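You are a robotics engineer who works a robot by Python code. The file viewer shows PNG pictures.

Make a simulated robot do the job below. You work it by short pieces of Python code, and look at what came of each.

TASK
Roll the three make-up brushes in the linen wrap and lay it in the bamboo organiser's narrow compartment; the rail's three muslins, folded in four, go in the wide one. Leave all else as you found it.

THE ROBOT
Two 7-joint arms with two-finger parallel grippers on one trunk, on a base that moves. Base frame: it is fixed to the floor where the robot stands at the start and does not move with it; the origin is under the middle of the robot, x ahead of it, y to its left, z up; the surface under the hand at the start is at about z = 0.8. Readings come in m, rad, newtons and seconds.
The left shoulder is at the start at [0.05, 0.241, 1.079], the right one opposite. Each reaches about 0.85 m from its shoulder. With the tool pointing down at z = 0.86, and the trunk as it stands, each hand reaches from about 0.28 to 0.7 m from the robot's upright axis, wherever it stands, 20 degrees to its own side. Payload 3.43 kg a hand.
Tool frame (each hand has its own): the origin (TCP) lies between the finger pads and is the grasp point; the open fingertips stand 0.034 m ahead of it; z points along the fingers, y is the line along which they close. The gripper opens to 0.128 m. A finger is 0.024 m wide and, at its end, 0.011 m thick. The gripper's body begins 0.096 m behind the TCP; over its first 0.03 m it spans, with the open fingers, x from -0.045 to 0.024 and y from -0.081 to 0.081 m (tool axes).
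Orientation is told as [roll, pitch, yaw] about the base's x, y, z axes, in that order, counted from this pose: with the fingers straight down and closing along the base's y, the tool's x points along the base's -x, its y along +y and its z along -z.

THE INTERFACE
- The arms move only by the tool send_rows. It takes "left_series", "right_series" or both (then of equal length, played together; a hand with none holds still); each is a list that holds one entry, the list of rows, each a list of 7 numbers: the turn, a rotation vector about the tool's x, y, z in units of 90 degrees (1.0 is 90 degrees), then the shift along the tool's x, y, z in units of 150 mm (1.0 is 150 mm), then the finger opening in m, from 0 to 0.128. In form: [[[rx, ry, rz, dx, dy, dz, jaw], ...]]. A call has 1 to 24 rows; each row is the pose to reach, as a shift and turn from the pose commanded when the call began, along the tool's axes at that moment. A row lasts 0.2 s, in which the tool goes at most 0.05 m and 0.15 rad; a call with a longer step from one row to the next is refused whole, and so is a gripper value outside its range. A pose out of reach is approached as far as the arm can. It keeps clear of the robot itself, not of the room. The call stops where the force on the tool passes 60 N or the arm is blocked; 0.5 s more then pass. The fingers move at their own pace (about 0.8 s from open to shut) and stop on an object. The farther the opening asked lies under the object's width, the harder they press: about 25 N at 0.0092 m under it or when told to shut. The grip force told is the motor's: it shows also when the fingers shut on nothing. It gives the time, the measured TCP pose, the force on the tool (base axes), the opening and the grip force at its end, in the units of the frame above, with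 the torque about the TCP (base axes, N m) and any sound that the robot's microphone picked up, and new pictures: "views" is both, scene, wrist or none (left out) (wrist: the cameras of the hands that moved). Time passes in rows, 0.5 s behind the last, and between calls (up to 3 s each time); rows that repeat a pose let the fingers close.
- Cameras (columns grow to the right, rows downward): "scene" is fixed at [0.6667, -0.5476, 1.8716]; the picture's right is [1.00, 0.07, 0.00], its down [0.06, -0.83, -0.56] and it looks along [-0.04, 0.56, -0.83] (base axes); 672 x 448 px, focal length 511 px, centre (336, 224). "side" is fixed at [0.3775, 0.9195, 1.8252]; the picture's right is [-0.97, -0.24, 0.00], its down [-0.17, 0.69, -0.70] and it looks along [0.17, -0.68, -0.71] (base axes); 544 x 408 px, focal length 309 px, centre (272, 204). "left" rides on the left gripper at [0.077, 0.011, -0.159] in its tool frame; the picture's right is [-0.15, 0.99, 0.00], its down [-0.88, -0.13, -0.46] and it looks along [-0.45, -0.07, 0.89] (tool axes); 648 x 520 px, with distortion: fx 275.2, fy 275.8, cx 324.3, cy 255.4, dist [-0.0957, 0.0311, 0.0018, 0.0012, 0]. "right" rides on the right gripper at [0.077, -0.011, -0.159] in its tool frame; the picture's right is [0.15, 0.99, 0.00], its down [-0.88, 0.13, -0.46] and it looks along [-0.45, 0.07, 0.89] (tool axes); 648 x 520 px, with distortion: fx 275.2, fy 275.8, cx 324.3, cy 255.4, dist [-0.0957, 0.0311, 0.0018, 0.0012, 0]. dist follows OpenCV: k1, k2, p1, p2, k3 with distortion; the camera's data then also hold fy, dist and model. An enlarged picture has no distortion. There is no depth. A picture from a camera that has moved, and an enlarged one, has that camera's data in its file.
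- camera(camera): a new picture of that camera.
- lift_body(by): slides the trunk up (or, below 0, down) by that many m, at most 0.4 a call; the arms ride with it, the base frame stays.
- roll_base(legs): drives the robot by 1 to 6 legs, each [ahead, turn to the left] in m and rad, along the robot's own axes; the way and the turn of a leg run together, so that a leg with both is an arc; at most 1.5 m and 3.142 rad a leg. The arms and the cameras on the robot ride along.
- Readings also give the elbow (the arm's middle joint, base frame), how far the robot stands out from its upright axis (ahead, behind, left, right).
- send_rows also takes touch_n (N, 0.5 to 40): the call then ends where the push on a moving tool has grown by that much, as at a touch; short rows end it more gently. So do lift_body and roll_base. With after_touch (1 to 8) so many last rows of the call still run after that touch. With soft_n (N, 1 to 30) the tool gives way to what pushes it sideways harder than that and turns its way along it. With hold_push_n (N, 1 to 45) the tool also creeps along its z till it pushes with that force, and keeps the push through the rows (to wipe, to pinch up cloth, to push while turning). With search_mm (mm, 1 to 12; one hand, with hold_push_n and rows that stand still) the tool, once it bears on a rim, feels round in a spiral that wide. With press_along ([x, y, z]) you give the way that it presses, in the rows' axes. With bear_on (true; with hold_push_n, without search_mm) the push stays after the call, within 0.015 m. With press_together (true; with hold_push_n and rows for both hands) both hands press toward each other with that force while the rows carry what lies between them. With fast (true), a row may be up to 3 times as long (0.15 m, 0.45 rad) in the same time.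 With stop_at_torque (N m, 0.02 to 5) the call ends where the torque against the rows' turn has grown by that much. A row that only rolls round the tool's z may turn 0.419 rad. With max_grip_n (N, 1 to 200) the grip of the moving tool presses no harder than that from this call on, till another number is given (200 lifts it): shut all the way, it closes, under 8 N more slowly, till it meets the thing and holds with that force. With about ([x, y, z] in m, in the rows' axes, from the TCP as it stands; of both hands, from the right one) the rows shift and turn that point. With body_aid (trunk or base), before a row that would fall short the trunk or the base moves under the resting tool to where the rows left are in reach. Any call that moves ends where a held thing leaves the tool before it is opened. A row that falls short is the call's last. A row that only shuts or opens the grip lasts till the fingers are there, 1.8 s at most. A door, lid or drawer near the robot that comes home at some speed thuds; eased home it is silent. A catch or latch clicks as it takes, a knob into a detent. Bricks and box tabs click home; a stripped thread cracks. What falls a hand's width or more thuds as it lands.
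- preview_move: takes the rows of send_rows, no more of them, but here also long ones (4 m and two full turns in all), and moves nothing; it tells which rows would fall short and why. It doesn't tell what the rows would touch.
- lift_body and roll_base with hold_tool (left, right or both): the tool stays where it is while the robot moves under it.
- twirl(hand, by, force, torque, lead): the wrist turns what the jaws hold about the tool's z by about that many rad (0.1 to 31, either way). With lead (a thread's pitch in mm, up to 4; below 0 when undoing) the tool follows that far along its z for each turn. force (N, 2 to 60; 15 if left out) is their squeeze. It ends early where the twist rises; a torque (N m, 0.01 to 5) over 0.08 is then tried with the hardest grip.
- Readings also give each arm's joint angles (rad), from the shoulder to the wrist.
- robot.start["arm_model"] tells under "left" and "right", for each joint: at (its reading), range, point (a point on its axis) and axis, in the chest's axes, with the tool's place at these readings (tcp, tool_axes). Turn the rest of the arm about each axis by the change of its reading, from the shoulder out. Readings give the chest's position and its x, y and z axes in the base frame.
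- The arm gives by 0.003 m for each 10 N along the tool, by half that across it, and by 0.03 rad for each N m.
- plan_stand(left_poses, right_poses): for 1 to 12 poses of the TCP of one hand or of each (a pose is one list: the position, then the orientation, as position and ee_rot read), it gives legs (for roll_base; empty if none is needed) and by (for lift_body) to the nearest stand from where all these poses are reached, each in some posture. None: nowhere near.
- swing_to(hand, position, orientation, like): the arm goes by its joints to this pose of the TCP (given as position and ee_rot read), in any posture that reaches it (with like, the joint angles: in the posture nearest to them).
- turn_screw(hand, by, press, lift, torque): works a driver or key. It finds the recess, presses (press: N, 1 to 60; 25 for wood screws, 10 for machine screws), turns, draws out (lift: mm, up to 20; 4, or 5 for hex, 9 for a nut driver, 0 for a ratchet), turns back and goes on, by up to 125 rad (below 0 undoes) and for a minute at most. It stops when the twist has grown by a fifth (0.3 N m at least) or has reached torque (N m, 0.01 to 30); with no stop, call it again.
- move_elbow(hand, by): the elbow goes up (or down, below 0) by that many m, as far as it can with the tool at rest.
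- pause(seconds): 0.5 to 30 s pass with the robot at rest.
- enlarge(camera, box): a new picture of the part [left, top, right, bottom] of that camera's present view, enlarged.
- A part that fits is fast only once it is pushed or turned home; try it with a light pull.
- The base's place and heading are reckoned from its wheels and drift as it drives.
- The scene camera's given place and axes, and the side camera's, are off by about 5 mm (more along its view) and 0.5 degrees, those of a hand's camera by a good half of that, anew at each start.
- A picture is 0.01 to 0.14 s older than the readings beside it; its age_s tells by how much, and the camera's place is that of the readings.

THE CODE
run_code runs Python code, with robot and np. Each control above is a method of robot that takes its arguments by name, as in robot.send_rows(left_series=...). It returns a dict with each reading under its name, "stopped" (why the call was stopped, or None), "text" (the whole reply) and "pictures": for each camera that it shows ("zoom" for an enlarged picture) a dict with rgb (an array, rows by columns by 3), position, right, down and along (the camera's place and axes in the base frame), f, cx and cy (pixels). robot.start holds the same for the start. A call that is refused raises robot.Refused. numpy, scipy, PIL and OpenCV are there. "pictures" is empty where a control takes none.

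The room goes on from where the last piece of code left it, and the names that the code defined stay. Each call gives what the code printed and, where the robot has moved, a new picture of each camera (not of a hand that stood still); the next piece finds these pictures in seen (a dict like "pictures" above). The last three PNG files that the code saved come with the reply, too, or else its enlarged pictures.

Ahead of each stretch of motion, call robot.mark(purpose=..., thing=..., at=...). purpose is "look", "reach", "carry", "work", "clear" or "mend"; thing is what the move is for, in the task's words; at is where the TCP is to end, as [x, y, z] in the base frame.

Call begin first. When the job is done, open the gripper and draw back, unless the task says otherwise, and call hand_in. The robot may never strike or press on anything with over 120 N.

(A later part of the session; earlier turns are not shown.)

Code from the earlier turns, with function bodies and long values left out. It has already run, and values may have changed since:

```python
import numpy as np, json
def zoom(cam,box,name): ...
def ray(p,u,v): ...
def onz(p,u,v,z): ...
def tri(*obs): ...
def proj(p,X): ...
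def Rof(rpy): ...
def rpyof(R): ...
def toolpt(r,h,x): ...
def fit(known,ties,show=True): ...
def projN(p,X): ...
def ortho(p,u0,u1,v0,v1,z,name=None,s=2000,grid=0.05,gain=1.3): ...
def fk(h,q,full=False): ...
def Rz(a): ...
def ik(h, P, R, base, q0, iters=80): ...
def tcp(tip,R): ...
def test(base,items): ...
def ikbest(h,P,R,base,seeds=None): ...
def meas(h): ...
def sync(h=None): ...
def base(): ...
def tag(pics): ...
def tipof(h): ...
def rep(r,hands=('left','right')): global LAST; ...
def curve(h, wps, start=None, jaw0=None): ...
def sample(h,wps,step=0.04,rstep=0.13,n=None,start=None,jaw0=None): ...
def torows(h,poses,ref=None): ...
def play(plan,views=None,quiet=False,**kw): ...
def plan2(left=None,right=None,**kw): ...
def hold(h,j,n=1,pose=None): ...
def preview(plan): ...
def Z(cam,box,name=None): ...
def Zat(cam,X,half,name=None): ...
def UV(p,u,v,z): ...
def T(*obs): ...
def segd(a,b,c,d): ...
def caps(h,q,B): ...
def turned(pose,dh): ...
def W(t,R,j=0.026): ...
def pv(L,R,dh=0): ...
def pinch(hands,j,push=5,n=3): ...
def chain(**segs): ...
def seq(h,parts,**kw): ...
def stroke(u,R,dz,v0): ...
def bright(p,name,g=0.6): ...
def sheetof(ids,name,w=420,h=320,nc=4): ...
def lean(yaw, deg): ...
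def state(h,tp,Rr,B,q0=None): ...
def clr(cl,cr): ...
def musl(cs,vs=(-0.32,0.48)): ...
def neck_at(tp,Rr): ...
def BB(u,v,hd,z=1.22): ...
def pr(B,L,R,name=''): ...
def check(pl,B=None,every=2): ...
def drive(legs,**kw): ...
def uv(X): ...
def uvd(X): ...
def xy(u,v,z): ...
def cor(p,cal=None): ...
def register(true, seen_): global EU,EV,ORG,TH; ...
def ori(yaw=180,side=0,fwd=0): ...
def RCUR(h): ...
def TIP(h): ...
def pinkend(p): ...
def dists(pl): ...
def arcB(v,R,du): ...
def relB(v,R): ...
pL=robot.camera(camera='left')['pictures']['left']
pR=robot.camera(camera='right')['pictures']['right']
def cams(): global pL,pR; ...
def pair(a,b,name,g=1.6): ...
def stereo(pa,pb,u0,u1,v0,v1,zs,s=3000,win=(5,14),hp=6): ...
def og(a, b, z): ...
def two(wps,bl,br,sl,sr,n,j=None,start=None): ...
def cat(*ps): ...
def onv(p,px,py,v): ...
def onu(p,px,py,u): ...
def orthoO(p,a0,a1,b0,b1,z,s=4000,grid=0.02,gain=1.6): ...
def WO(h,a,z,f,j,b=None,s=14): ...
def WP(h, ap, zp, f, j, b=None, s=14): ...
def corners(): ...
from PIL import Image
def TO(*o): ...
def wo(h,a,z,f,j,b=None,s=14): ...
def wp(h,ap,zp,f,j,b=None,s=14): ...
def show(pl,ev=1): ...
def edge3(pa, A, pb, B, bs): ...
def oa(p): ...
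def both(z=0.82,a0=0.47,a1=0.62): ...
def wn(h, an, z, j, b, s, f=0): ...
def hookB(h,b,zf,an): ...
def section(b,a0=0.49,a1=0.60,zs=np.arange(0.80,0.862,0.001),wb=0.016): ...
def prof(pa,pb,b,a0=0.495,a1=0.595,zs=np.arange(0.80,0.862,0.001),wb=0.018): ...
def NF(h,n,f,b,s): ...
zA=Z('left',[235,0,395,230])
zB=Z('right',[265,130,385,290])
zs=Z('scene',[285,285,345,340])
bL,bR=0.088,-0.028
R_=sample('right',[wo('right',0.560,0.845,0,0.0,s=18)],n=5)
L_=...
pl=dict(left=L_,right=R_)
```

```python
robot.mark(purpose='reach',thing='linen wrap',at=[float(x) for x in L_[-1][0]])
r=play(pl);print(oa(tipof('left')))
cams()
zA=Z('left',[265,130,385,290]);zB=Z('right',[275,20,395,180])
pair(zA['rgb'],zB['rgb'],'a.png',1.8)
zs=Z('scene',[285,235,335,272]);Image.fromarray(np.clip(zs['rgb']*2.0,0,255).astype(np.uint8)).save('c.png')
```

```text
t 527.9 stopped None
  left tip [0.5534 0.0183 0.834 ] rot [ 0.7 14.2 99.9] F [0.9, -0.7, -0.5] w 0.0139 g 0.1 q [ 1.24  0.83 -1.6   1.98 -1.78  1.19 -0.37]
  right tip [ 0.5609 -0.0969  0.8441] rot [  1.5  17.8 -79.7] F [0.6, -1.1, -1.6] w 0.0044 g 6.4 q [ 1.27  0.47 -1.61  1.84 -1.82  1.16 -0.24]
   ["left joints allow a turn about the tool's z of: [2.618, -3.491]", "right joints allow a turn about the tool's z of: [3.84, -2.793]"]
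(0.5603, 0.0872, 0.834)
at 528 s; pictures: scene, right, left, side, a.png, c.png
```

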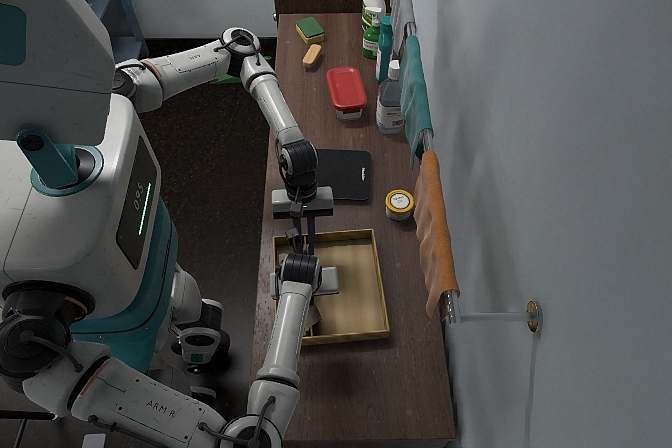

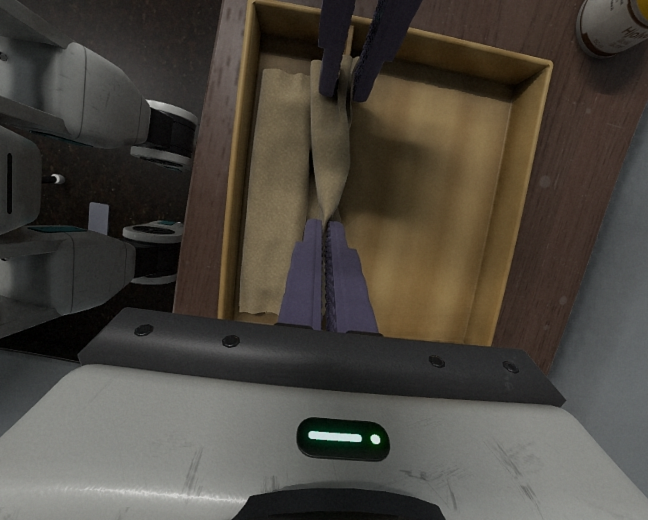

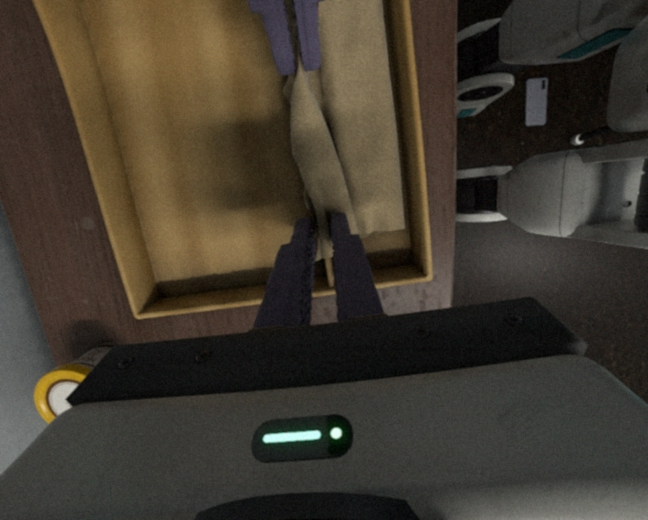

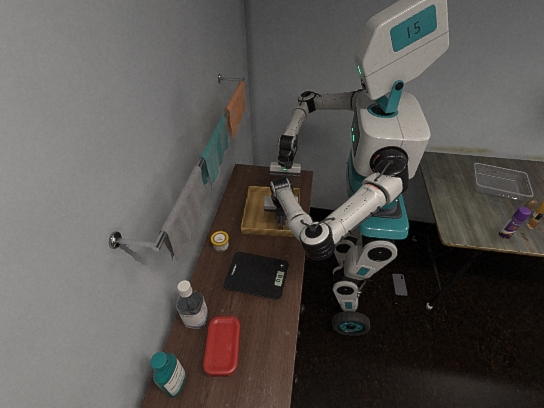

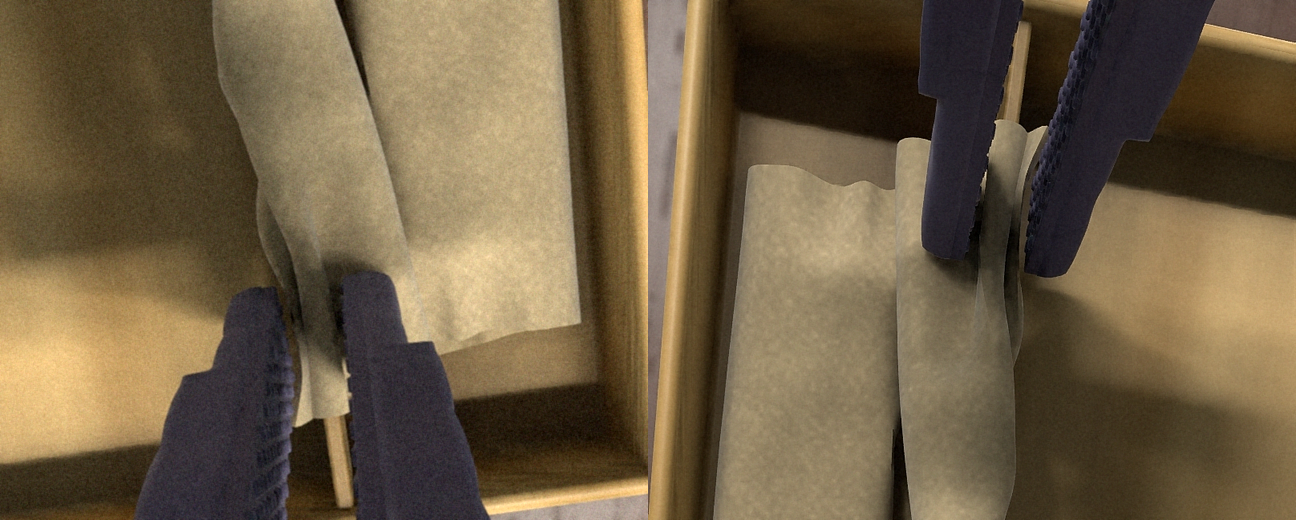

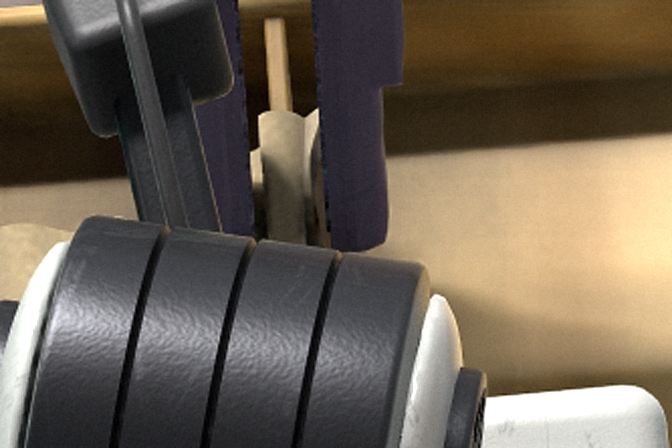

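```python
L_=[WO('left',0.5625,0.8305,0,0.014,s=14)]+[WO('left',0.5628,0.8305,0,0.0,s=14)]*5
r=play(dict(left=L_),max_grip_n=1.5)
L_=[WO('left',0.5628,z,0,0.0,s=14) for z in (0.833,0.836,0.839,0.8415,0.843,0.843,0.843)]
r=play(dict(left=L_))
cams()
zA=Z('left',[265,130,385,290]);zB=Z('right',[275,20,395,180])
pair(zA['rgb'],zB['rgb'],'a.png',1.8)
```

```text
t 530.1 stopped None
  left tip [0.5542 0.0184 0.831 ] rot [ 0.7 14.1 99.9] F [1.2, 0.0, 1.2] w 0.0071 g 2.9 q [ 1.24  0.83 -1.6   1.98 -1.79  1.18 -0.37]
   ['left_mean force: [1.0, -0.03, 1.32]', 'right_mean force: [0.57, -1.1, -1.62]', "left joints allow a turn about the tool's z of: [2.618, -3.491]"]
t 531.6 stopped None
  left tip [0.5539 0.0186 0.8441] rot [ 0.7 14.1 99.9] F [1.2, 0.1, 1.1] w 0.0064 g 1.6 q [ 1.25  0.84 -1.58  2.   -1.77  1.21 -0.37]
   ['left_mean force: [1.12, 0.26, 1.14]', 'right_mean force: [0.61, -1.17, -1.58]', "left joints allow a turn about the tool's z of: [2.618, -3.316]"]
at 532 s; pictures: scene, left, side, a.png
```

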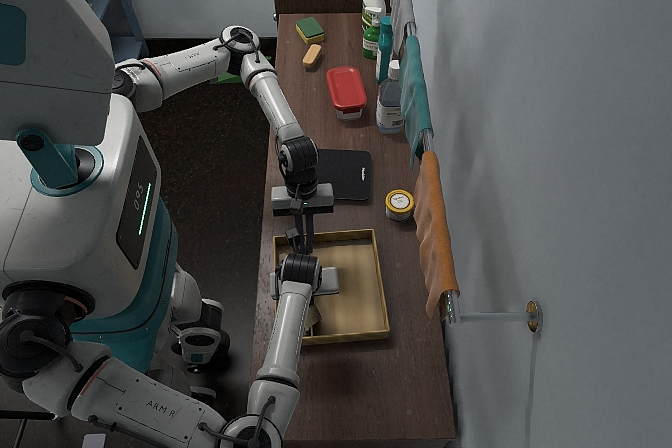

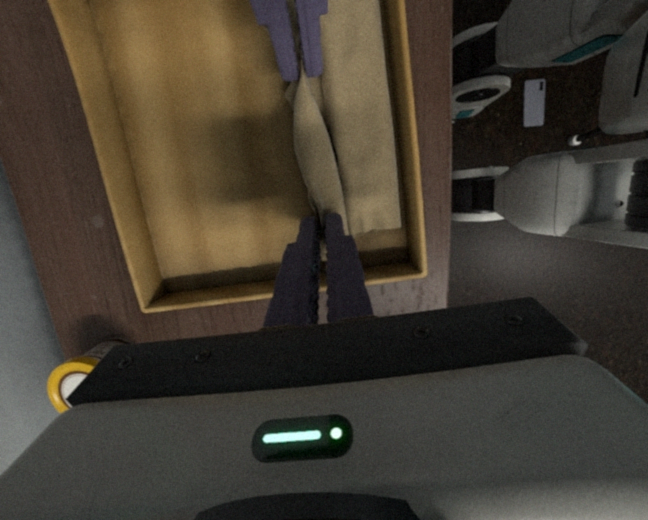

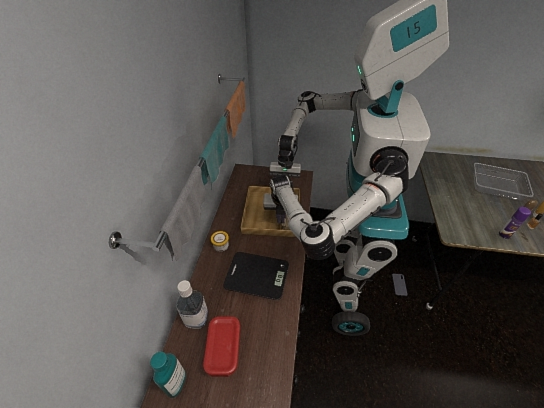

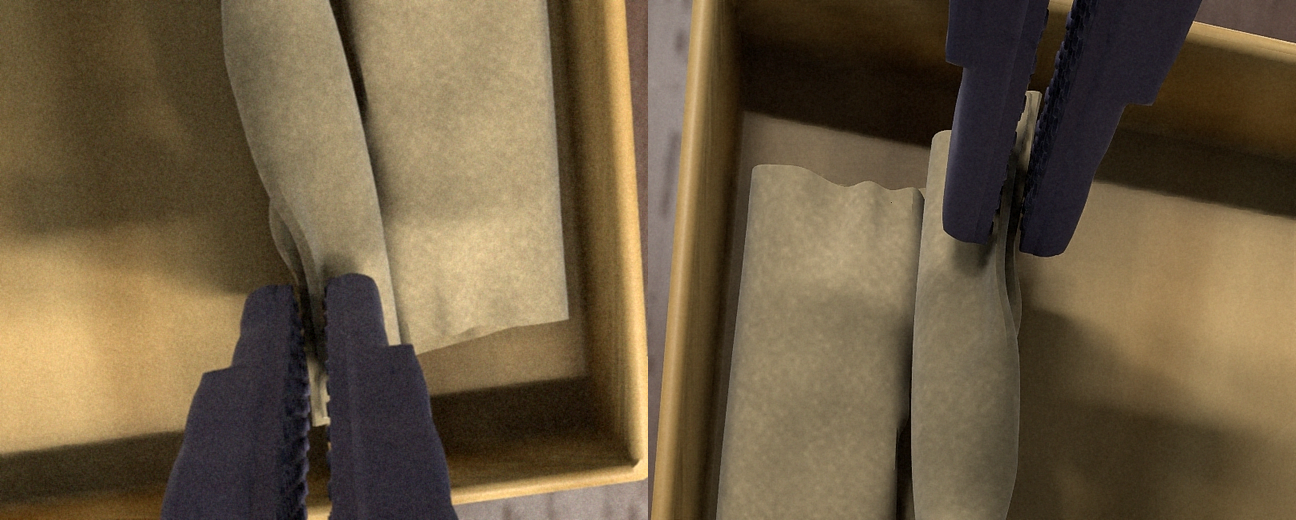

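```python
L_=hold('left',0.0,2)+sample('left',[wo('left',0.553,0.856,3,0.0,s=16),wo('left',0.535,0.860,8,0.0,s=17),wo('left',0.518,0.857,14,0.0,s=17)],n=6)
R_=hold('right',0.0,2)+sample('right',[wo('right',0.552,0.856,3,0.0,s=18),wo('right',0.535,0.860,8,0.0,b=-0.029,s=18),wo('right',0.518,0.857,14,0.0,b=-0.030,s=18)],n=6)
pl=dict(left=L_,right=R_);check(pl,every=1)
robot.mark(purpose='work',thing='linen wrap',at=[float(x) for x in R_[-1][0]])
r=play(pl,max_grip_n=200)
cams()
zA=Z('left',[225,0,435,300]);zB=Z('right',[225,20,435,330])
pair(zA['rgb'],zB['rgb'],'a.png',1.8);both(0.83)
zs=Z('scene',[268,235,348,345]);Image.fromarray(np.clip(zs['rgb']*2.0,0,255).astype(np.uint8)).save('c.png')
```

```text
N 8 clr 0.022 musl 0.135 0.130 err 0.000 0.000 margin 0.14 0.32 {'left': [0.99, 1.0, -1.43, 2.38, -2.21, 1.21, -0.09], 'right': [1.29, 0.49, -1.73, 2.2, -2.26, 1.24, 0.22]}
t 533.6 stopped None
  left tip [0.5096 0.0149 0.8578] rot [-12.9  18.3  99.7] F [1.4, -0.6, 0.1] w 0.0024 g 24.9 q [ 1.18  1.01 -1.64  2.39 -2.21  1.12 -0.02]
  right tip [ 0.5193 -0.1022  0.8567] rot [ 15.1  16.8 -79.9] F [1.6, -1.0, -0.8] w 0.0043 g 6.1 q [ 1.27  0.5  -1.71  2.2  -2.26  1.25  0.2 ]
   ["left joints allow a turn about the tool's z of: [3.491, -4.014]", "right joints allow a turn about the tool's z of: [3.665, -4.189]"]
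at 534 s; pictures: scene, right, left, side, a.png, b.png, c.png
```

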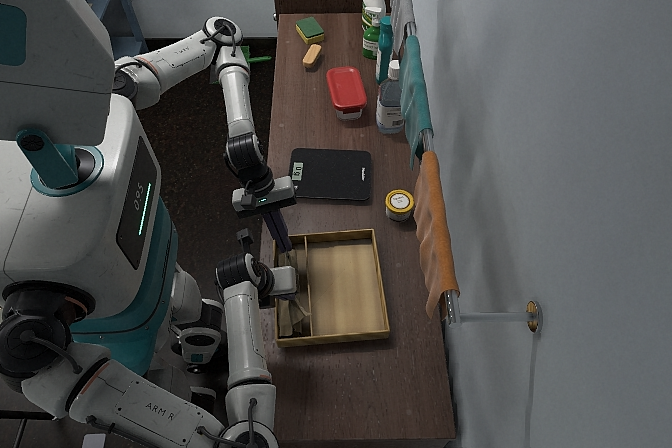

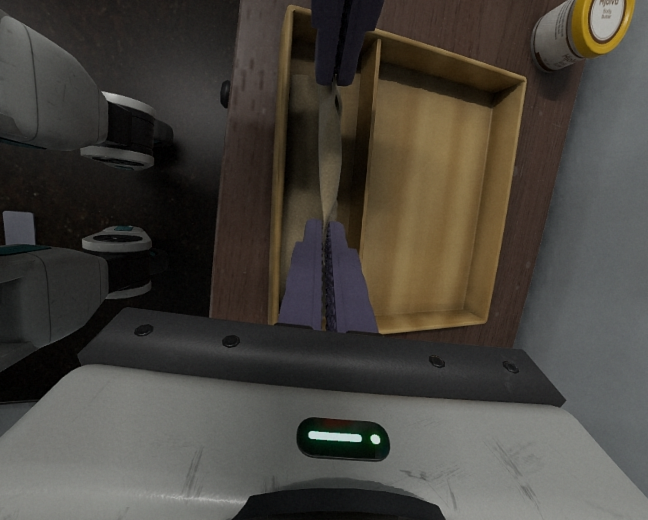

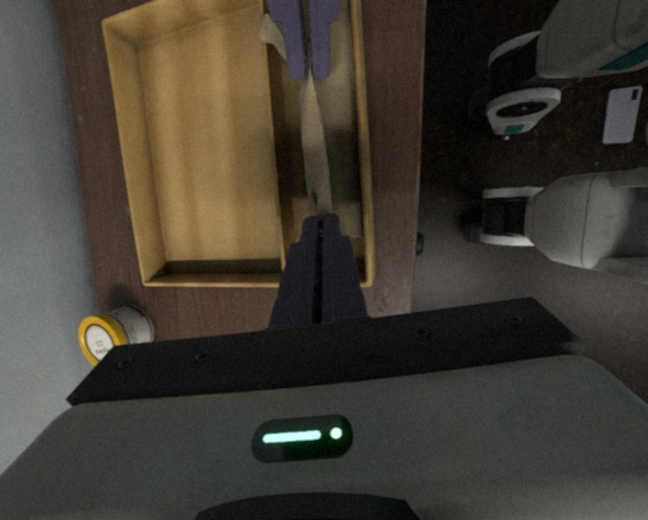

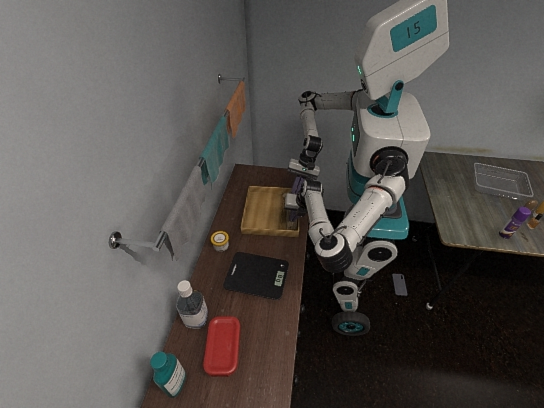

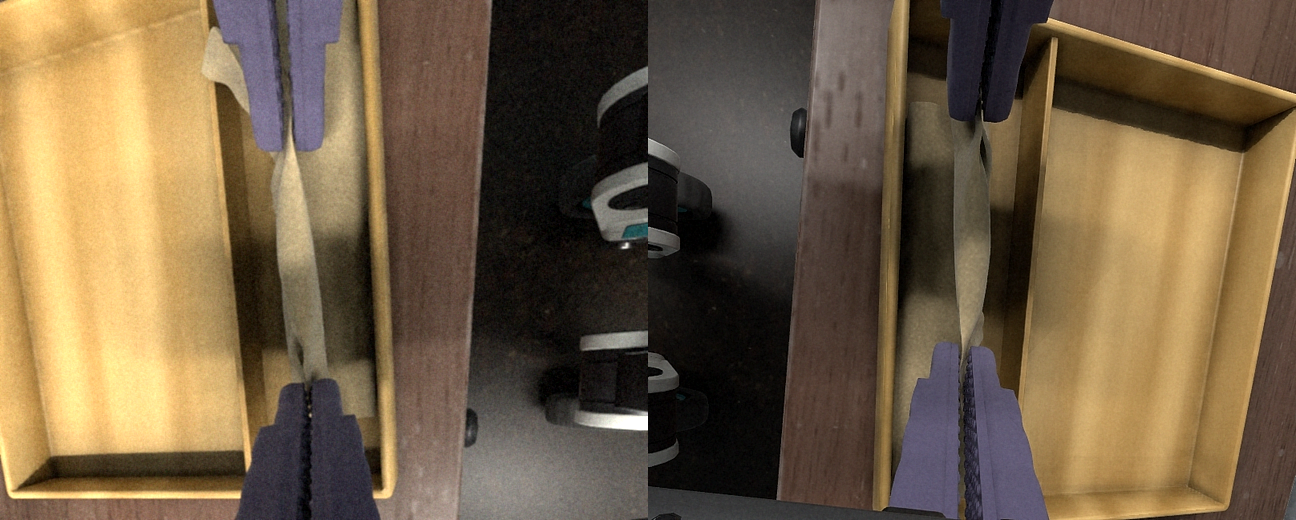

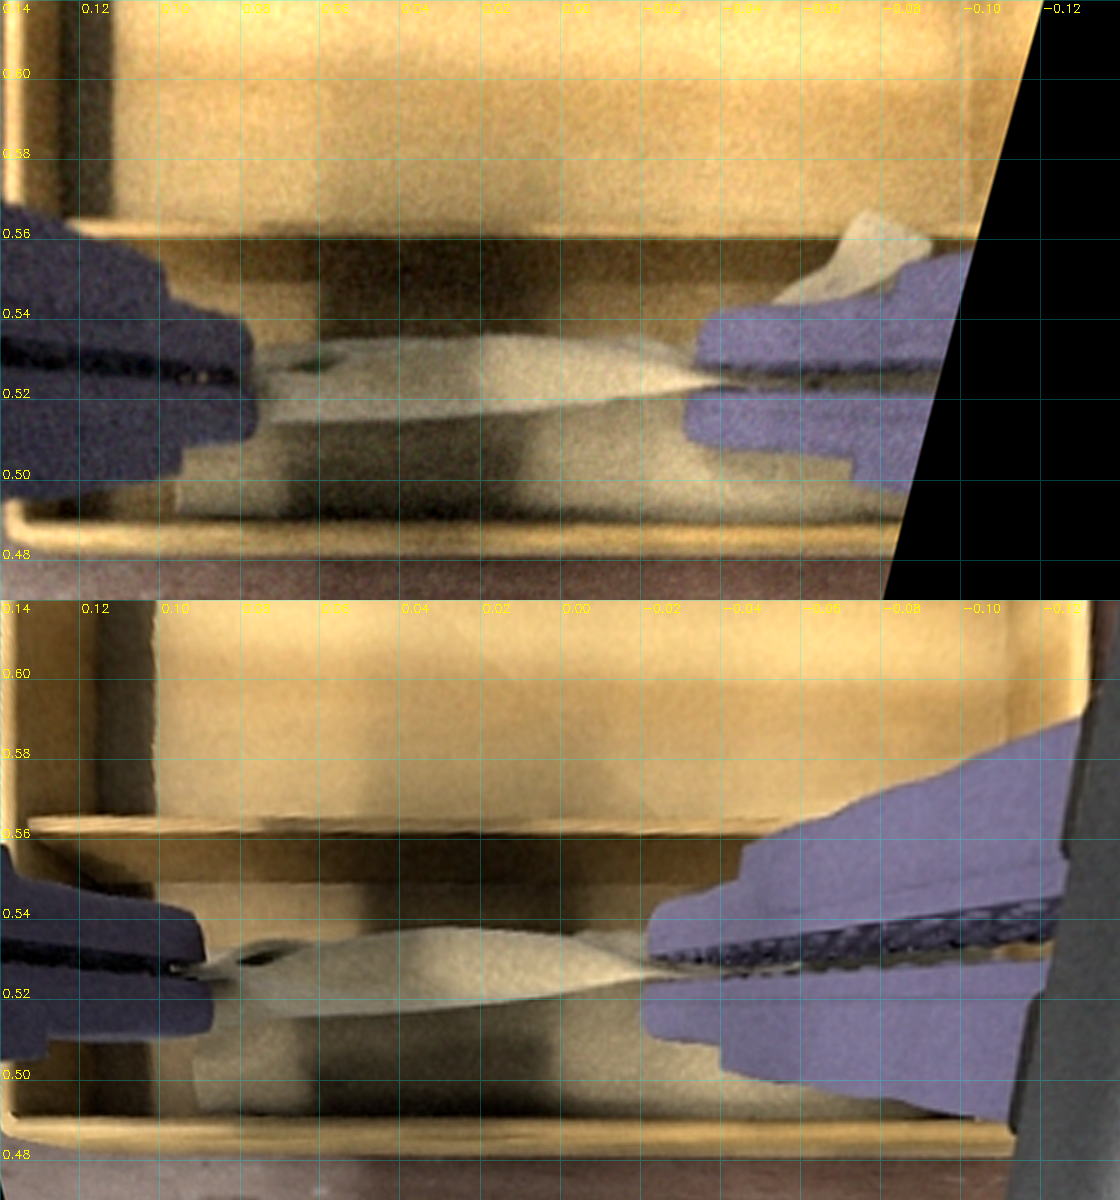

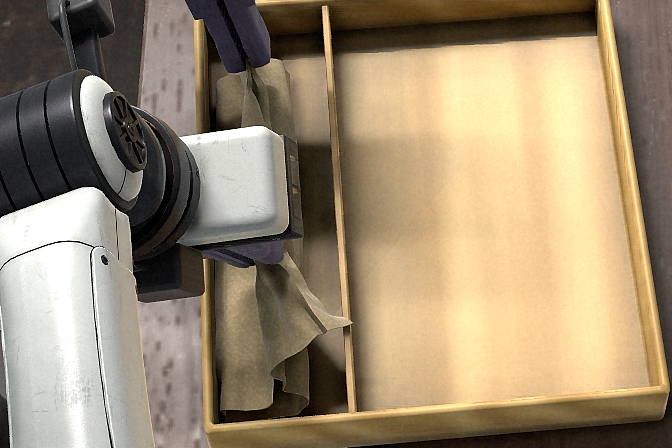

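```python
zA=Z('left',[285,60,385,260]);zB=Z('right',[270,70,370,240]);pair(zA['rgb'],zB['rgb'],'a.png',3.0)
zs=Z('scene',[272,295,320,343]);Image.fromarray(np.clip(zs['rgb']*2.6,0,255).astype(np.uint8)).save('c.png')
zs2=Z('scene',[270,240,312,272]);Image.fromarray(np.clip(zs2['rgb']*2.6,0,255).astype(np.uint8)).save('b.png')
```

```text
at 534 s; pictures: a.png, c.png, b.png
```

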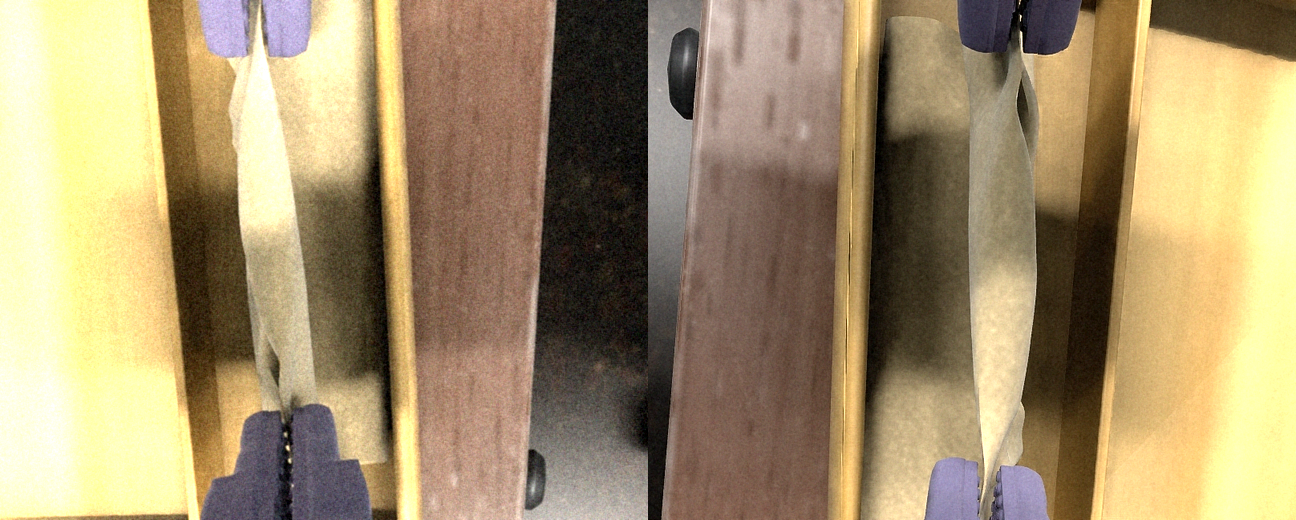

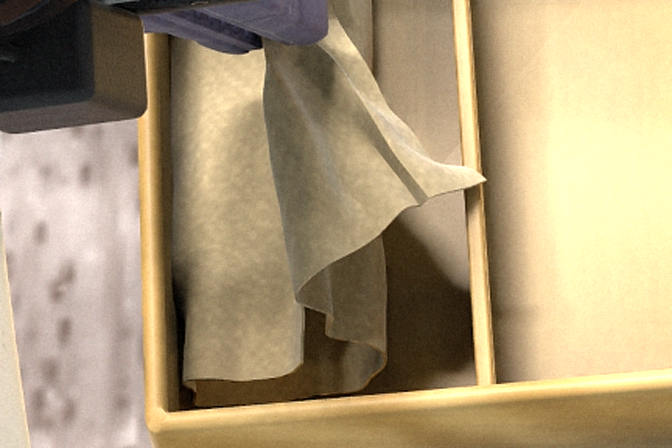

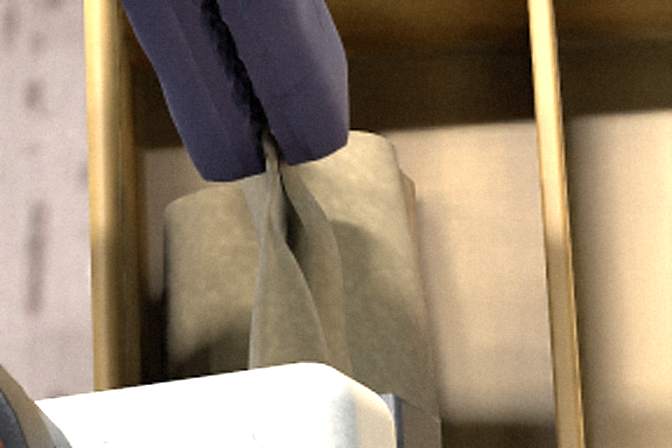

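```python
L_=sample('left',[wo('left',0.506,0.850,10,0.0,s=17),wo('left',0.5045,0.838,3,0.0,s=17)],n=4)
R_=sample('right',[wo('right',0.509,0.846,10,0.0,b=-0.031,s=18),wo('right',0.5055,0.835,3,0.0,b=-0.032,s=18)],n=4)
L_+=[WO('left',0.5085,0.838,3,0.012,s=17)]*2
R_+=[WO('right',0.5095,0.835,3,0.014,b=-0.032,s=18)]*2
L_+=sample('left',[wo('left',0.510,0.858,0,0.016,s=17),wo('left',0.528,0.874,-8,0.04,b=0.082,s=16)],n=5,start=L_[-1][:2],jaw0=0.012)
R_+=sample('right',[wo('right',0.511,0.858,0,0.018,b=-0.034,s=18),wo('right',0.528,0.874,-8,0.04,b=-0.05,s=16)],n=5,start=R_[-1][:2],jaw0=0.014)
pl=dict(left=L_,right=R_);show(pl,2);check(pl,every=1)
robot.mark(purpose='work',thing='linen wrap',at=[float(x) for x in R_[3][0]])
r=play(pl)
cams()
zA=Z('left',[225,0,435,300]);zB=Z('right',[225,20,435,330])
pair(zA['rgb'],zB['rgb'],'a.png',1.9);both(0.826,0.47,0.58)
zs=Z('scene',[268,235,348,345]);Image.fromarray(np.clip(zs['rgb']*2.0,0,255).astype(np.uint8)).save('c.png')
```

```text
left (0.509 0.088 0.853|0.000) (0.505 0.088 0.841|0.000) (0.508 0.088 0.838|0.012) (0.509 0.088 0.848|0.014) (0.516 0.086 0.867|0.028) (0.528 0.082 0.874|0.040) (0.528 0.082 0.874|0.040)
right (0.512 -0.031 0.850|0.000) (0.506 -0.032 0.837|0.000) (0.509 -0.032 0.835|0.014) (0.510 -0.032 0.846|0.016) (0.516 -0.039 0.867|0.028) (0.528 -0.050 0.874|0.040) (0.528 -0.050 0.874|0.040)
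N 11 clr 0.033 musl 0.126 0.116 err 0.000 0.000 margin 0.15 0.33 {'left': [1.3, 0.84, -1.55, 2.0, -1.56, 1.29, -0.42], 'right': [1.36, 0.52, -1.61, 1.87, -1.59, 1.24, -0.32]}
t 536.2 stopped None
  left tip [0.5195 0.0101 0.8748] rot [ 9.  15.7 99.8] F [0.7, 0.3, 0.7] w 0.0403 g 0.0 q [ 1.31  0.85 -1.55  2.01 -1.56  1.28 -0.42]
  right tip [ 0.5308 -0.1214  0.8733] rot [ -6.9  16.5 -79.6] F [0.0, -1.6, -1.2] w 0.0402 g 0.0 q [ 1.33  0.52 -1.58  1.87 -1.61  1.26 -0.32]
   ["left joints allow a turn about the tool's z of: [2.443, -3.316]", "right joints allow a turn about the tool's z of: [3.316, -2.618]"]
at 536 s; pictures: scene, right, left, side, a.png, b.png, c.png
```

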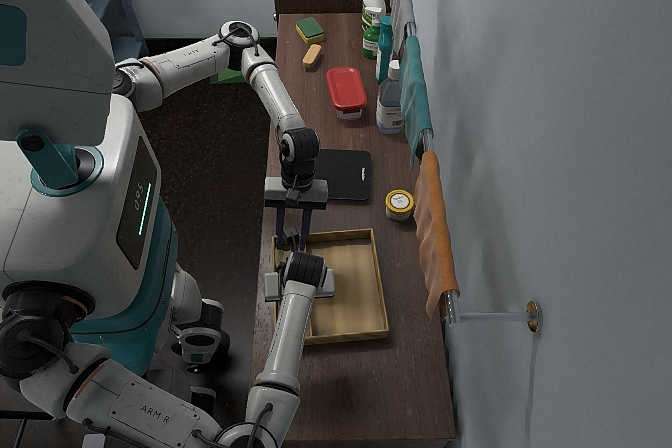

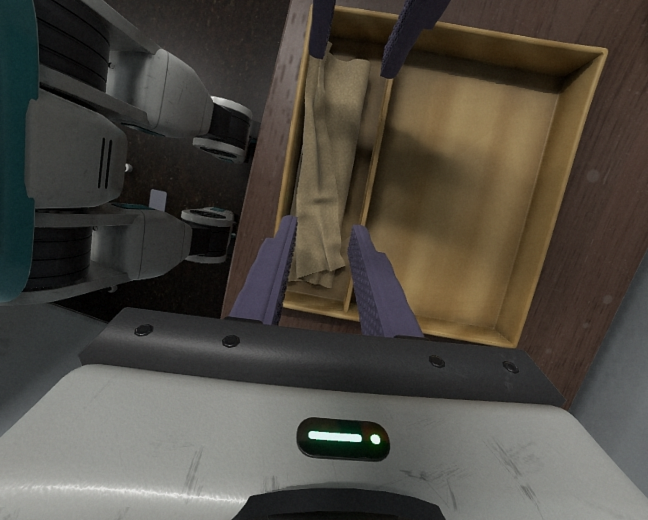

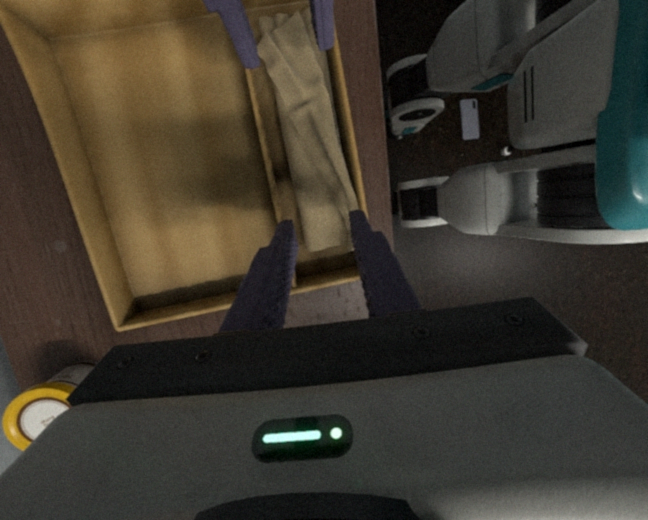

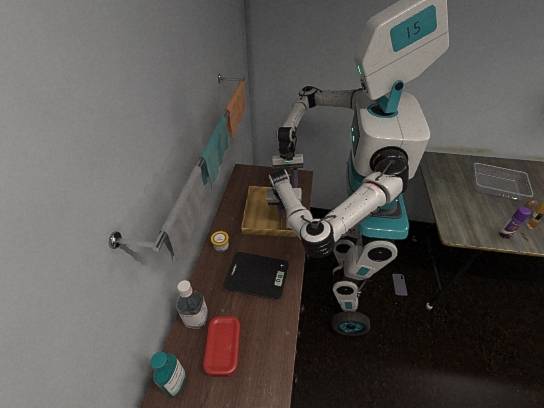

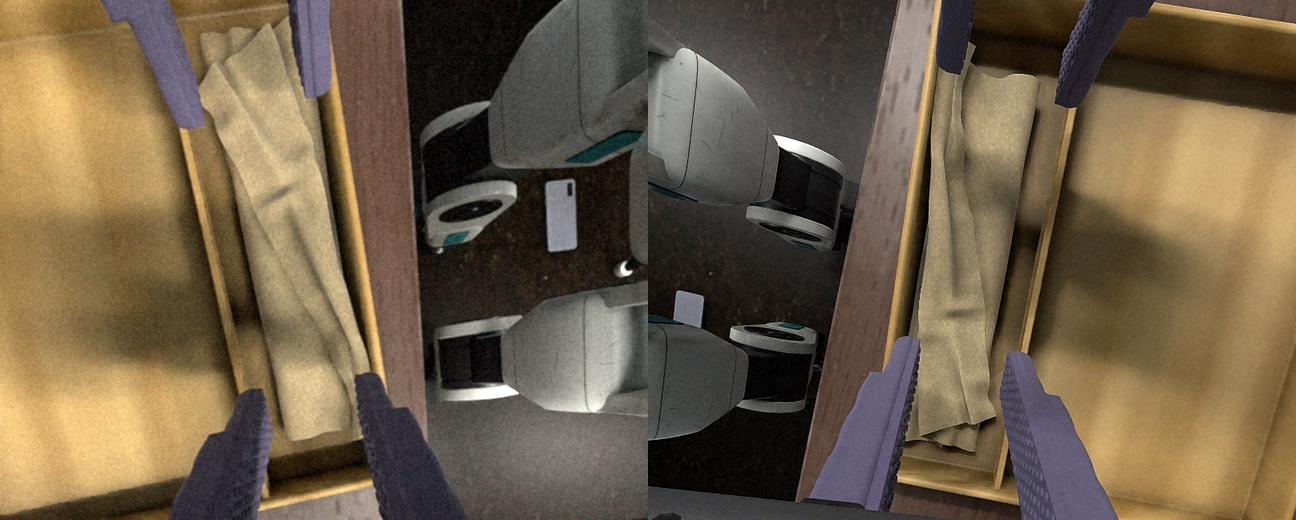

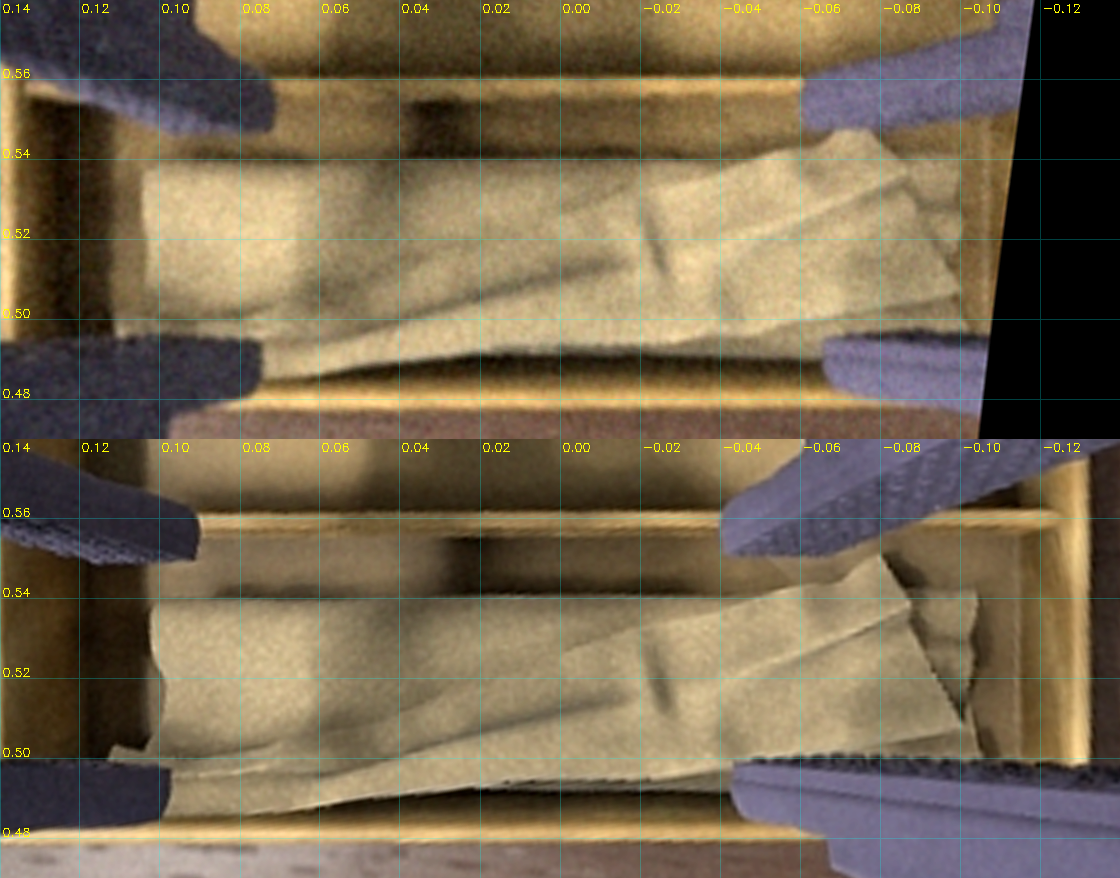

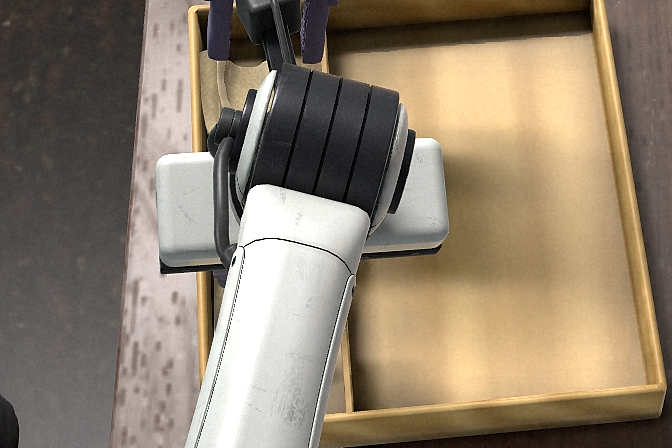

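```python
import time,inspect
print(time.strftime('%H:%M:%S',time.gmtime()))
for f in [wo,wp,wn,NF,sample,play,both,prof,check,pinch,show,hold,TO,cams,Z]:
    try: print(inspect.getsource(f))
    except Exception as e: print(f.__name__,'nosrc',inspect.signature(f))
pL,pR=cams()
both(0.825,0.46,0.60)
from PIL import Image
Image.fromarray(np.hstack([pL['rgb'],pR['rgb']])).save('lr.png')
```

```text
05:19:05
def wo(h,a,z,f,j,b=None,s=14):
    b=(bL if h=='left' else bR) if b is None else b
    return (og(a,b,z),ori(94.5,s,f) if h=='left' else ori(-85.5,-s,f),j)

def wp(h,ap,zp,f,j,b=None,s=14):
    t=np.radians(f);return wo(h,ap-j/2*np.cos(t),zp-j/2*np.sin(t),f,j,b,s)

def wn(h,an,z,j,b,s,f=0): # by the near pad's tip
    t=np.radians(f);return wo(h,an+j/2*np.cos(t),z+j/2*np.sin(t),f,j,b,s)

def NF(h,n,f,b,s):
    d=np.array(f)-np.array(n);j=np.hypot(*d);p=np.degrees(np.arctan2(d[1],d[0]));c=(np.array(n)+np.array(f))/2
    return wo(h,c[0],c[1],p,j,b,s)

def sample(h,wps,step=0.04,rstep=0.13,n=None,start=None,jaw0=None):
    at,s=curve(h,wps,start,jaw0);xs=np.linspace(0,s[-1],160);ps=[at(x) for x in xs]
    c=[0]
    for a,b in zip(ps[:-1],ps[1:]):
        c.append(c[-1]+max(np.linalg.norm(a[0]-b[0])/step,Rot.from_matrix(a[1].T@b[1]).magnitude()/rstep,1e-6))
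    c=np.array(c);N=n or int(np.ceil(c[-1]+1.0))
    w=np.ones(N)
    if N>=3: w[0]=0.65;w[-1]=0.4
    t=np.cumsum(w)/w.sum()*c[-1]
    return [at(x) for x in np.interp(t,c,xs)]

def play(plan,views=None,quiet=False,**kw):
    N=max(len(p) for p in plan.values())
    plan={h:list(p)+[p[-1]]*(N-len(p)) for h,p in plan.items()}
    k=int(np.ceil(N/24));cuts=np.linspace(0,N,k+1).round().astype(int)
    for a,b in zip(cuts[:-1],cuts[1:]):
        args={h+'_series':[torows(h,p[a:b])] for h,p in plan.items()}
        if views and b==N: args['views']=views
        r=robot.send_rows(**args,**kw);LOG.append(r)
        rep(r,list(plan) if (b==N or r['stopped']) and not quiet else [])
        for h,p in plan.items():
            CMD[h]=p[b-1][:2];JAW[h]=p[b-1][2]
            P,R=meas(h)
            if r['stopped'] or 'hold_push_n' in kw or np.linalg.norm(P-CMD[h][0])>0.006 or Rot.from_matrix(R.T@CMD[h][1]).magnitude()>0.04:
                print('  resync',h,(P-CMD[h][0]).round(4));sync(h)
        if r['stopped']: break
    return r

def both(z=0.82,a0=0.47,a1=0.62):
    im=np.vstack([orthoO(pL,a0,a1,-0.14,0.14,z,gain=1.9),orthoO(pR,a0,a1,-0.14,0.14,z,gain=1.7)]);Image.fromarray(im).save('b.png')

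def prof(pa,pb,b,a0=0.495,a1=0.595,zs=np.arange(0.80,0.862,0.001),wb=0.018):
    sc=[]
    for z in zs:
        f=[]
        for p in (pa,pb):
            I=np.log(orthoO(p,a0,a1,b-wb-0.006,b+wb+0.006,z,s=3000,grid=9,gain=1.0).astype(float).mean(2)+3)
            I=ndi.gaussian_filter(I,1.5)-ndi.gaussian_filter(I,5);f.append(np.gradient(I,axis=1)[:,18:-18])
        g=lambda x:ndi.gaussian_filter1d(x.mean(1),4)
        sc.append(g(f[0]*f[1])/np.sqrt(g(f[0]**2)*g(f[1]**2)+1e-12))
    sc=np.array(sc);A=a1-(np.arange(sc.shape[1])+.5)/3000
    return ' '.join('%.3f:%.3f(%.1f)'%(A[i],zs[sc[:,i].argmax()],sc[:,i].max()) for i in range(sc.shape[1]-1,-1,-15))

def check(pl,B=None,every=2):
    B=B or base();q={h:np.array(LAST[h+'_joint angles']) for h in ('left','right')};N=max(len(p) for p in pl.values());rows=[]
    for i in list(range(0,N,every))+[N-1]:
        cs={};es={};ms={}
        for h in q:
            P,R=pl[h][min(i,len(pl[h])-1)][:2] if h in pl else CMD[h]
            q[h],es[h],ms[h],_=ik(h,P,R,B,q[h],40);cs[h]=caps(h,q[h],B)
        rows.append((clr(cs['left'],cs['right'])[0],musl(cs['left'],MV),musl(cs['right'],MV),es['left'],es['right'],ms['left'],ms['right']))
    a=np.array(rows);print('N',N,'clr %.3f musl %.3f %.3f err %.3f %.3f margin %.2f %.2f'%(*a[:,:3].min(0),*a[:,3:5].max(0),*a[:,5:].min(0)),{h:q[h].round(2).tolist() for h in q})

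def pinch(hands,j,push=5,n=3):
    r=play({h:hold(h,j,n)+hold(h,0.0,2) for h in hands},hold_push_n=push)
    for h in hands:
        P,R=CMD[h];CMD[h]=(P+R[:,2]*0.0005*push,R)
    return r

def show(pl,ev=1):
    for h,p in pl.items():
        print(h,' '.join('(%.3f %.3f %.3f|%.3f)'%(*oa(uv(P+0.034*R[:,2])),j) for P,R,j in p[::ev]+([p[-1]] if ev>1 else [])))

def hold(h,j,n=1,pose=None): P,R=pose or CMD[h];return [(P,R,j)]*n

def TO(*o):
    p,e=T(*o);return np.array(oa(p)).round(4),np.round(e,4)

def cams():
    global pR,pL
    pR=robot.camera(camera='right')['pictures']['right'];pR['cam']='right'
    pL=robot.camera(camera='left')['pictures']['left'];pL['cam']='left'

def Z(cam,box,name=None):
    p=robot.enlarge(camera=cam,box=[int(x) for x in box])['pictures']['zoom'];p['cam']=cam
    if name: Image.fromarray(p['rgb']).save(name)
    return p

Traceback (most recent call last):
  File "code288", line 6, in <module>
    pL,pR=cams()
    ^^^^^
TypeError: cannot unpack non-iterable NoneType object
at 536 s; pictures: none, as the robot has not moved
```

```python
cams()
both(0.825,0.46,0.60)
from PIL import Image
Image.fromarray(np.hstack([pL['rgb'],pR['rgb']])).save('lr.png')
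Z('scene',(230,150,430,300),'s.png');
```

```text
at 536 s; pictures: b.png, lr.png, s.png
```

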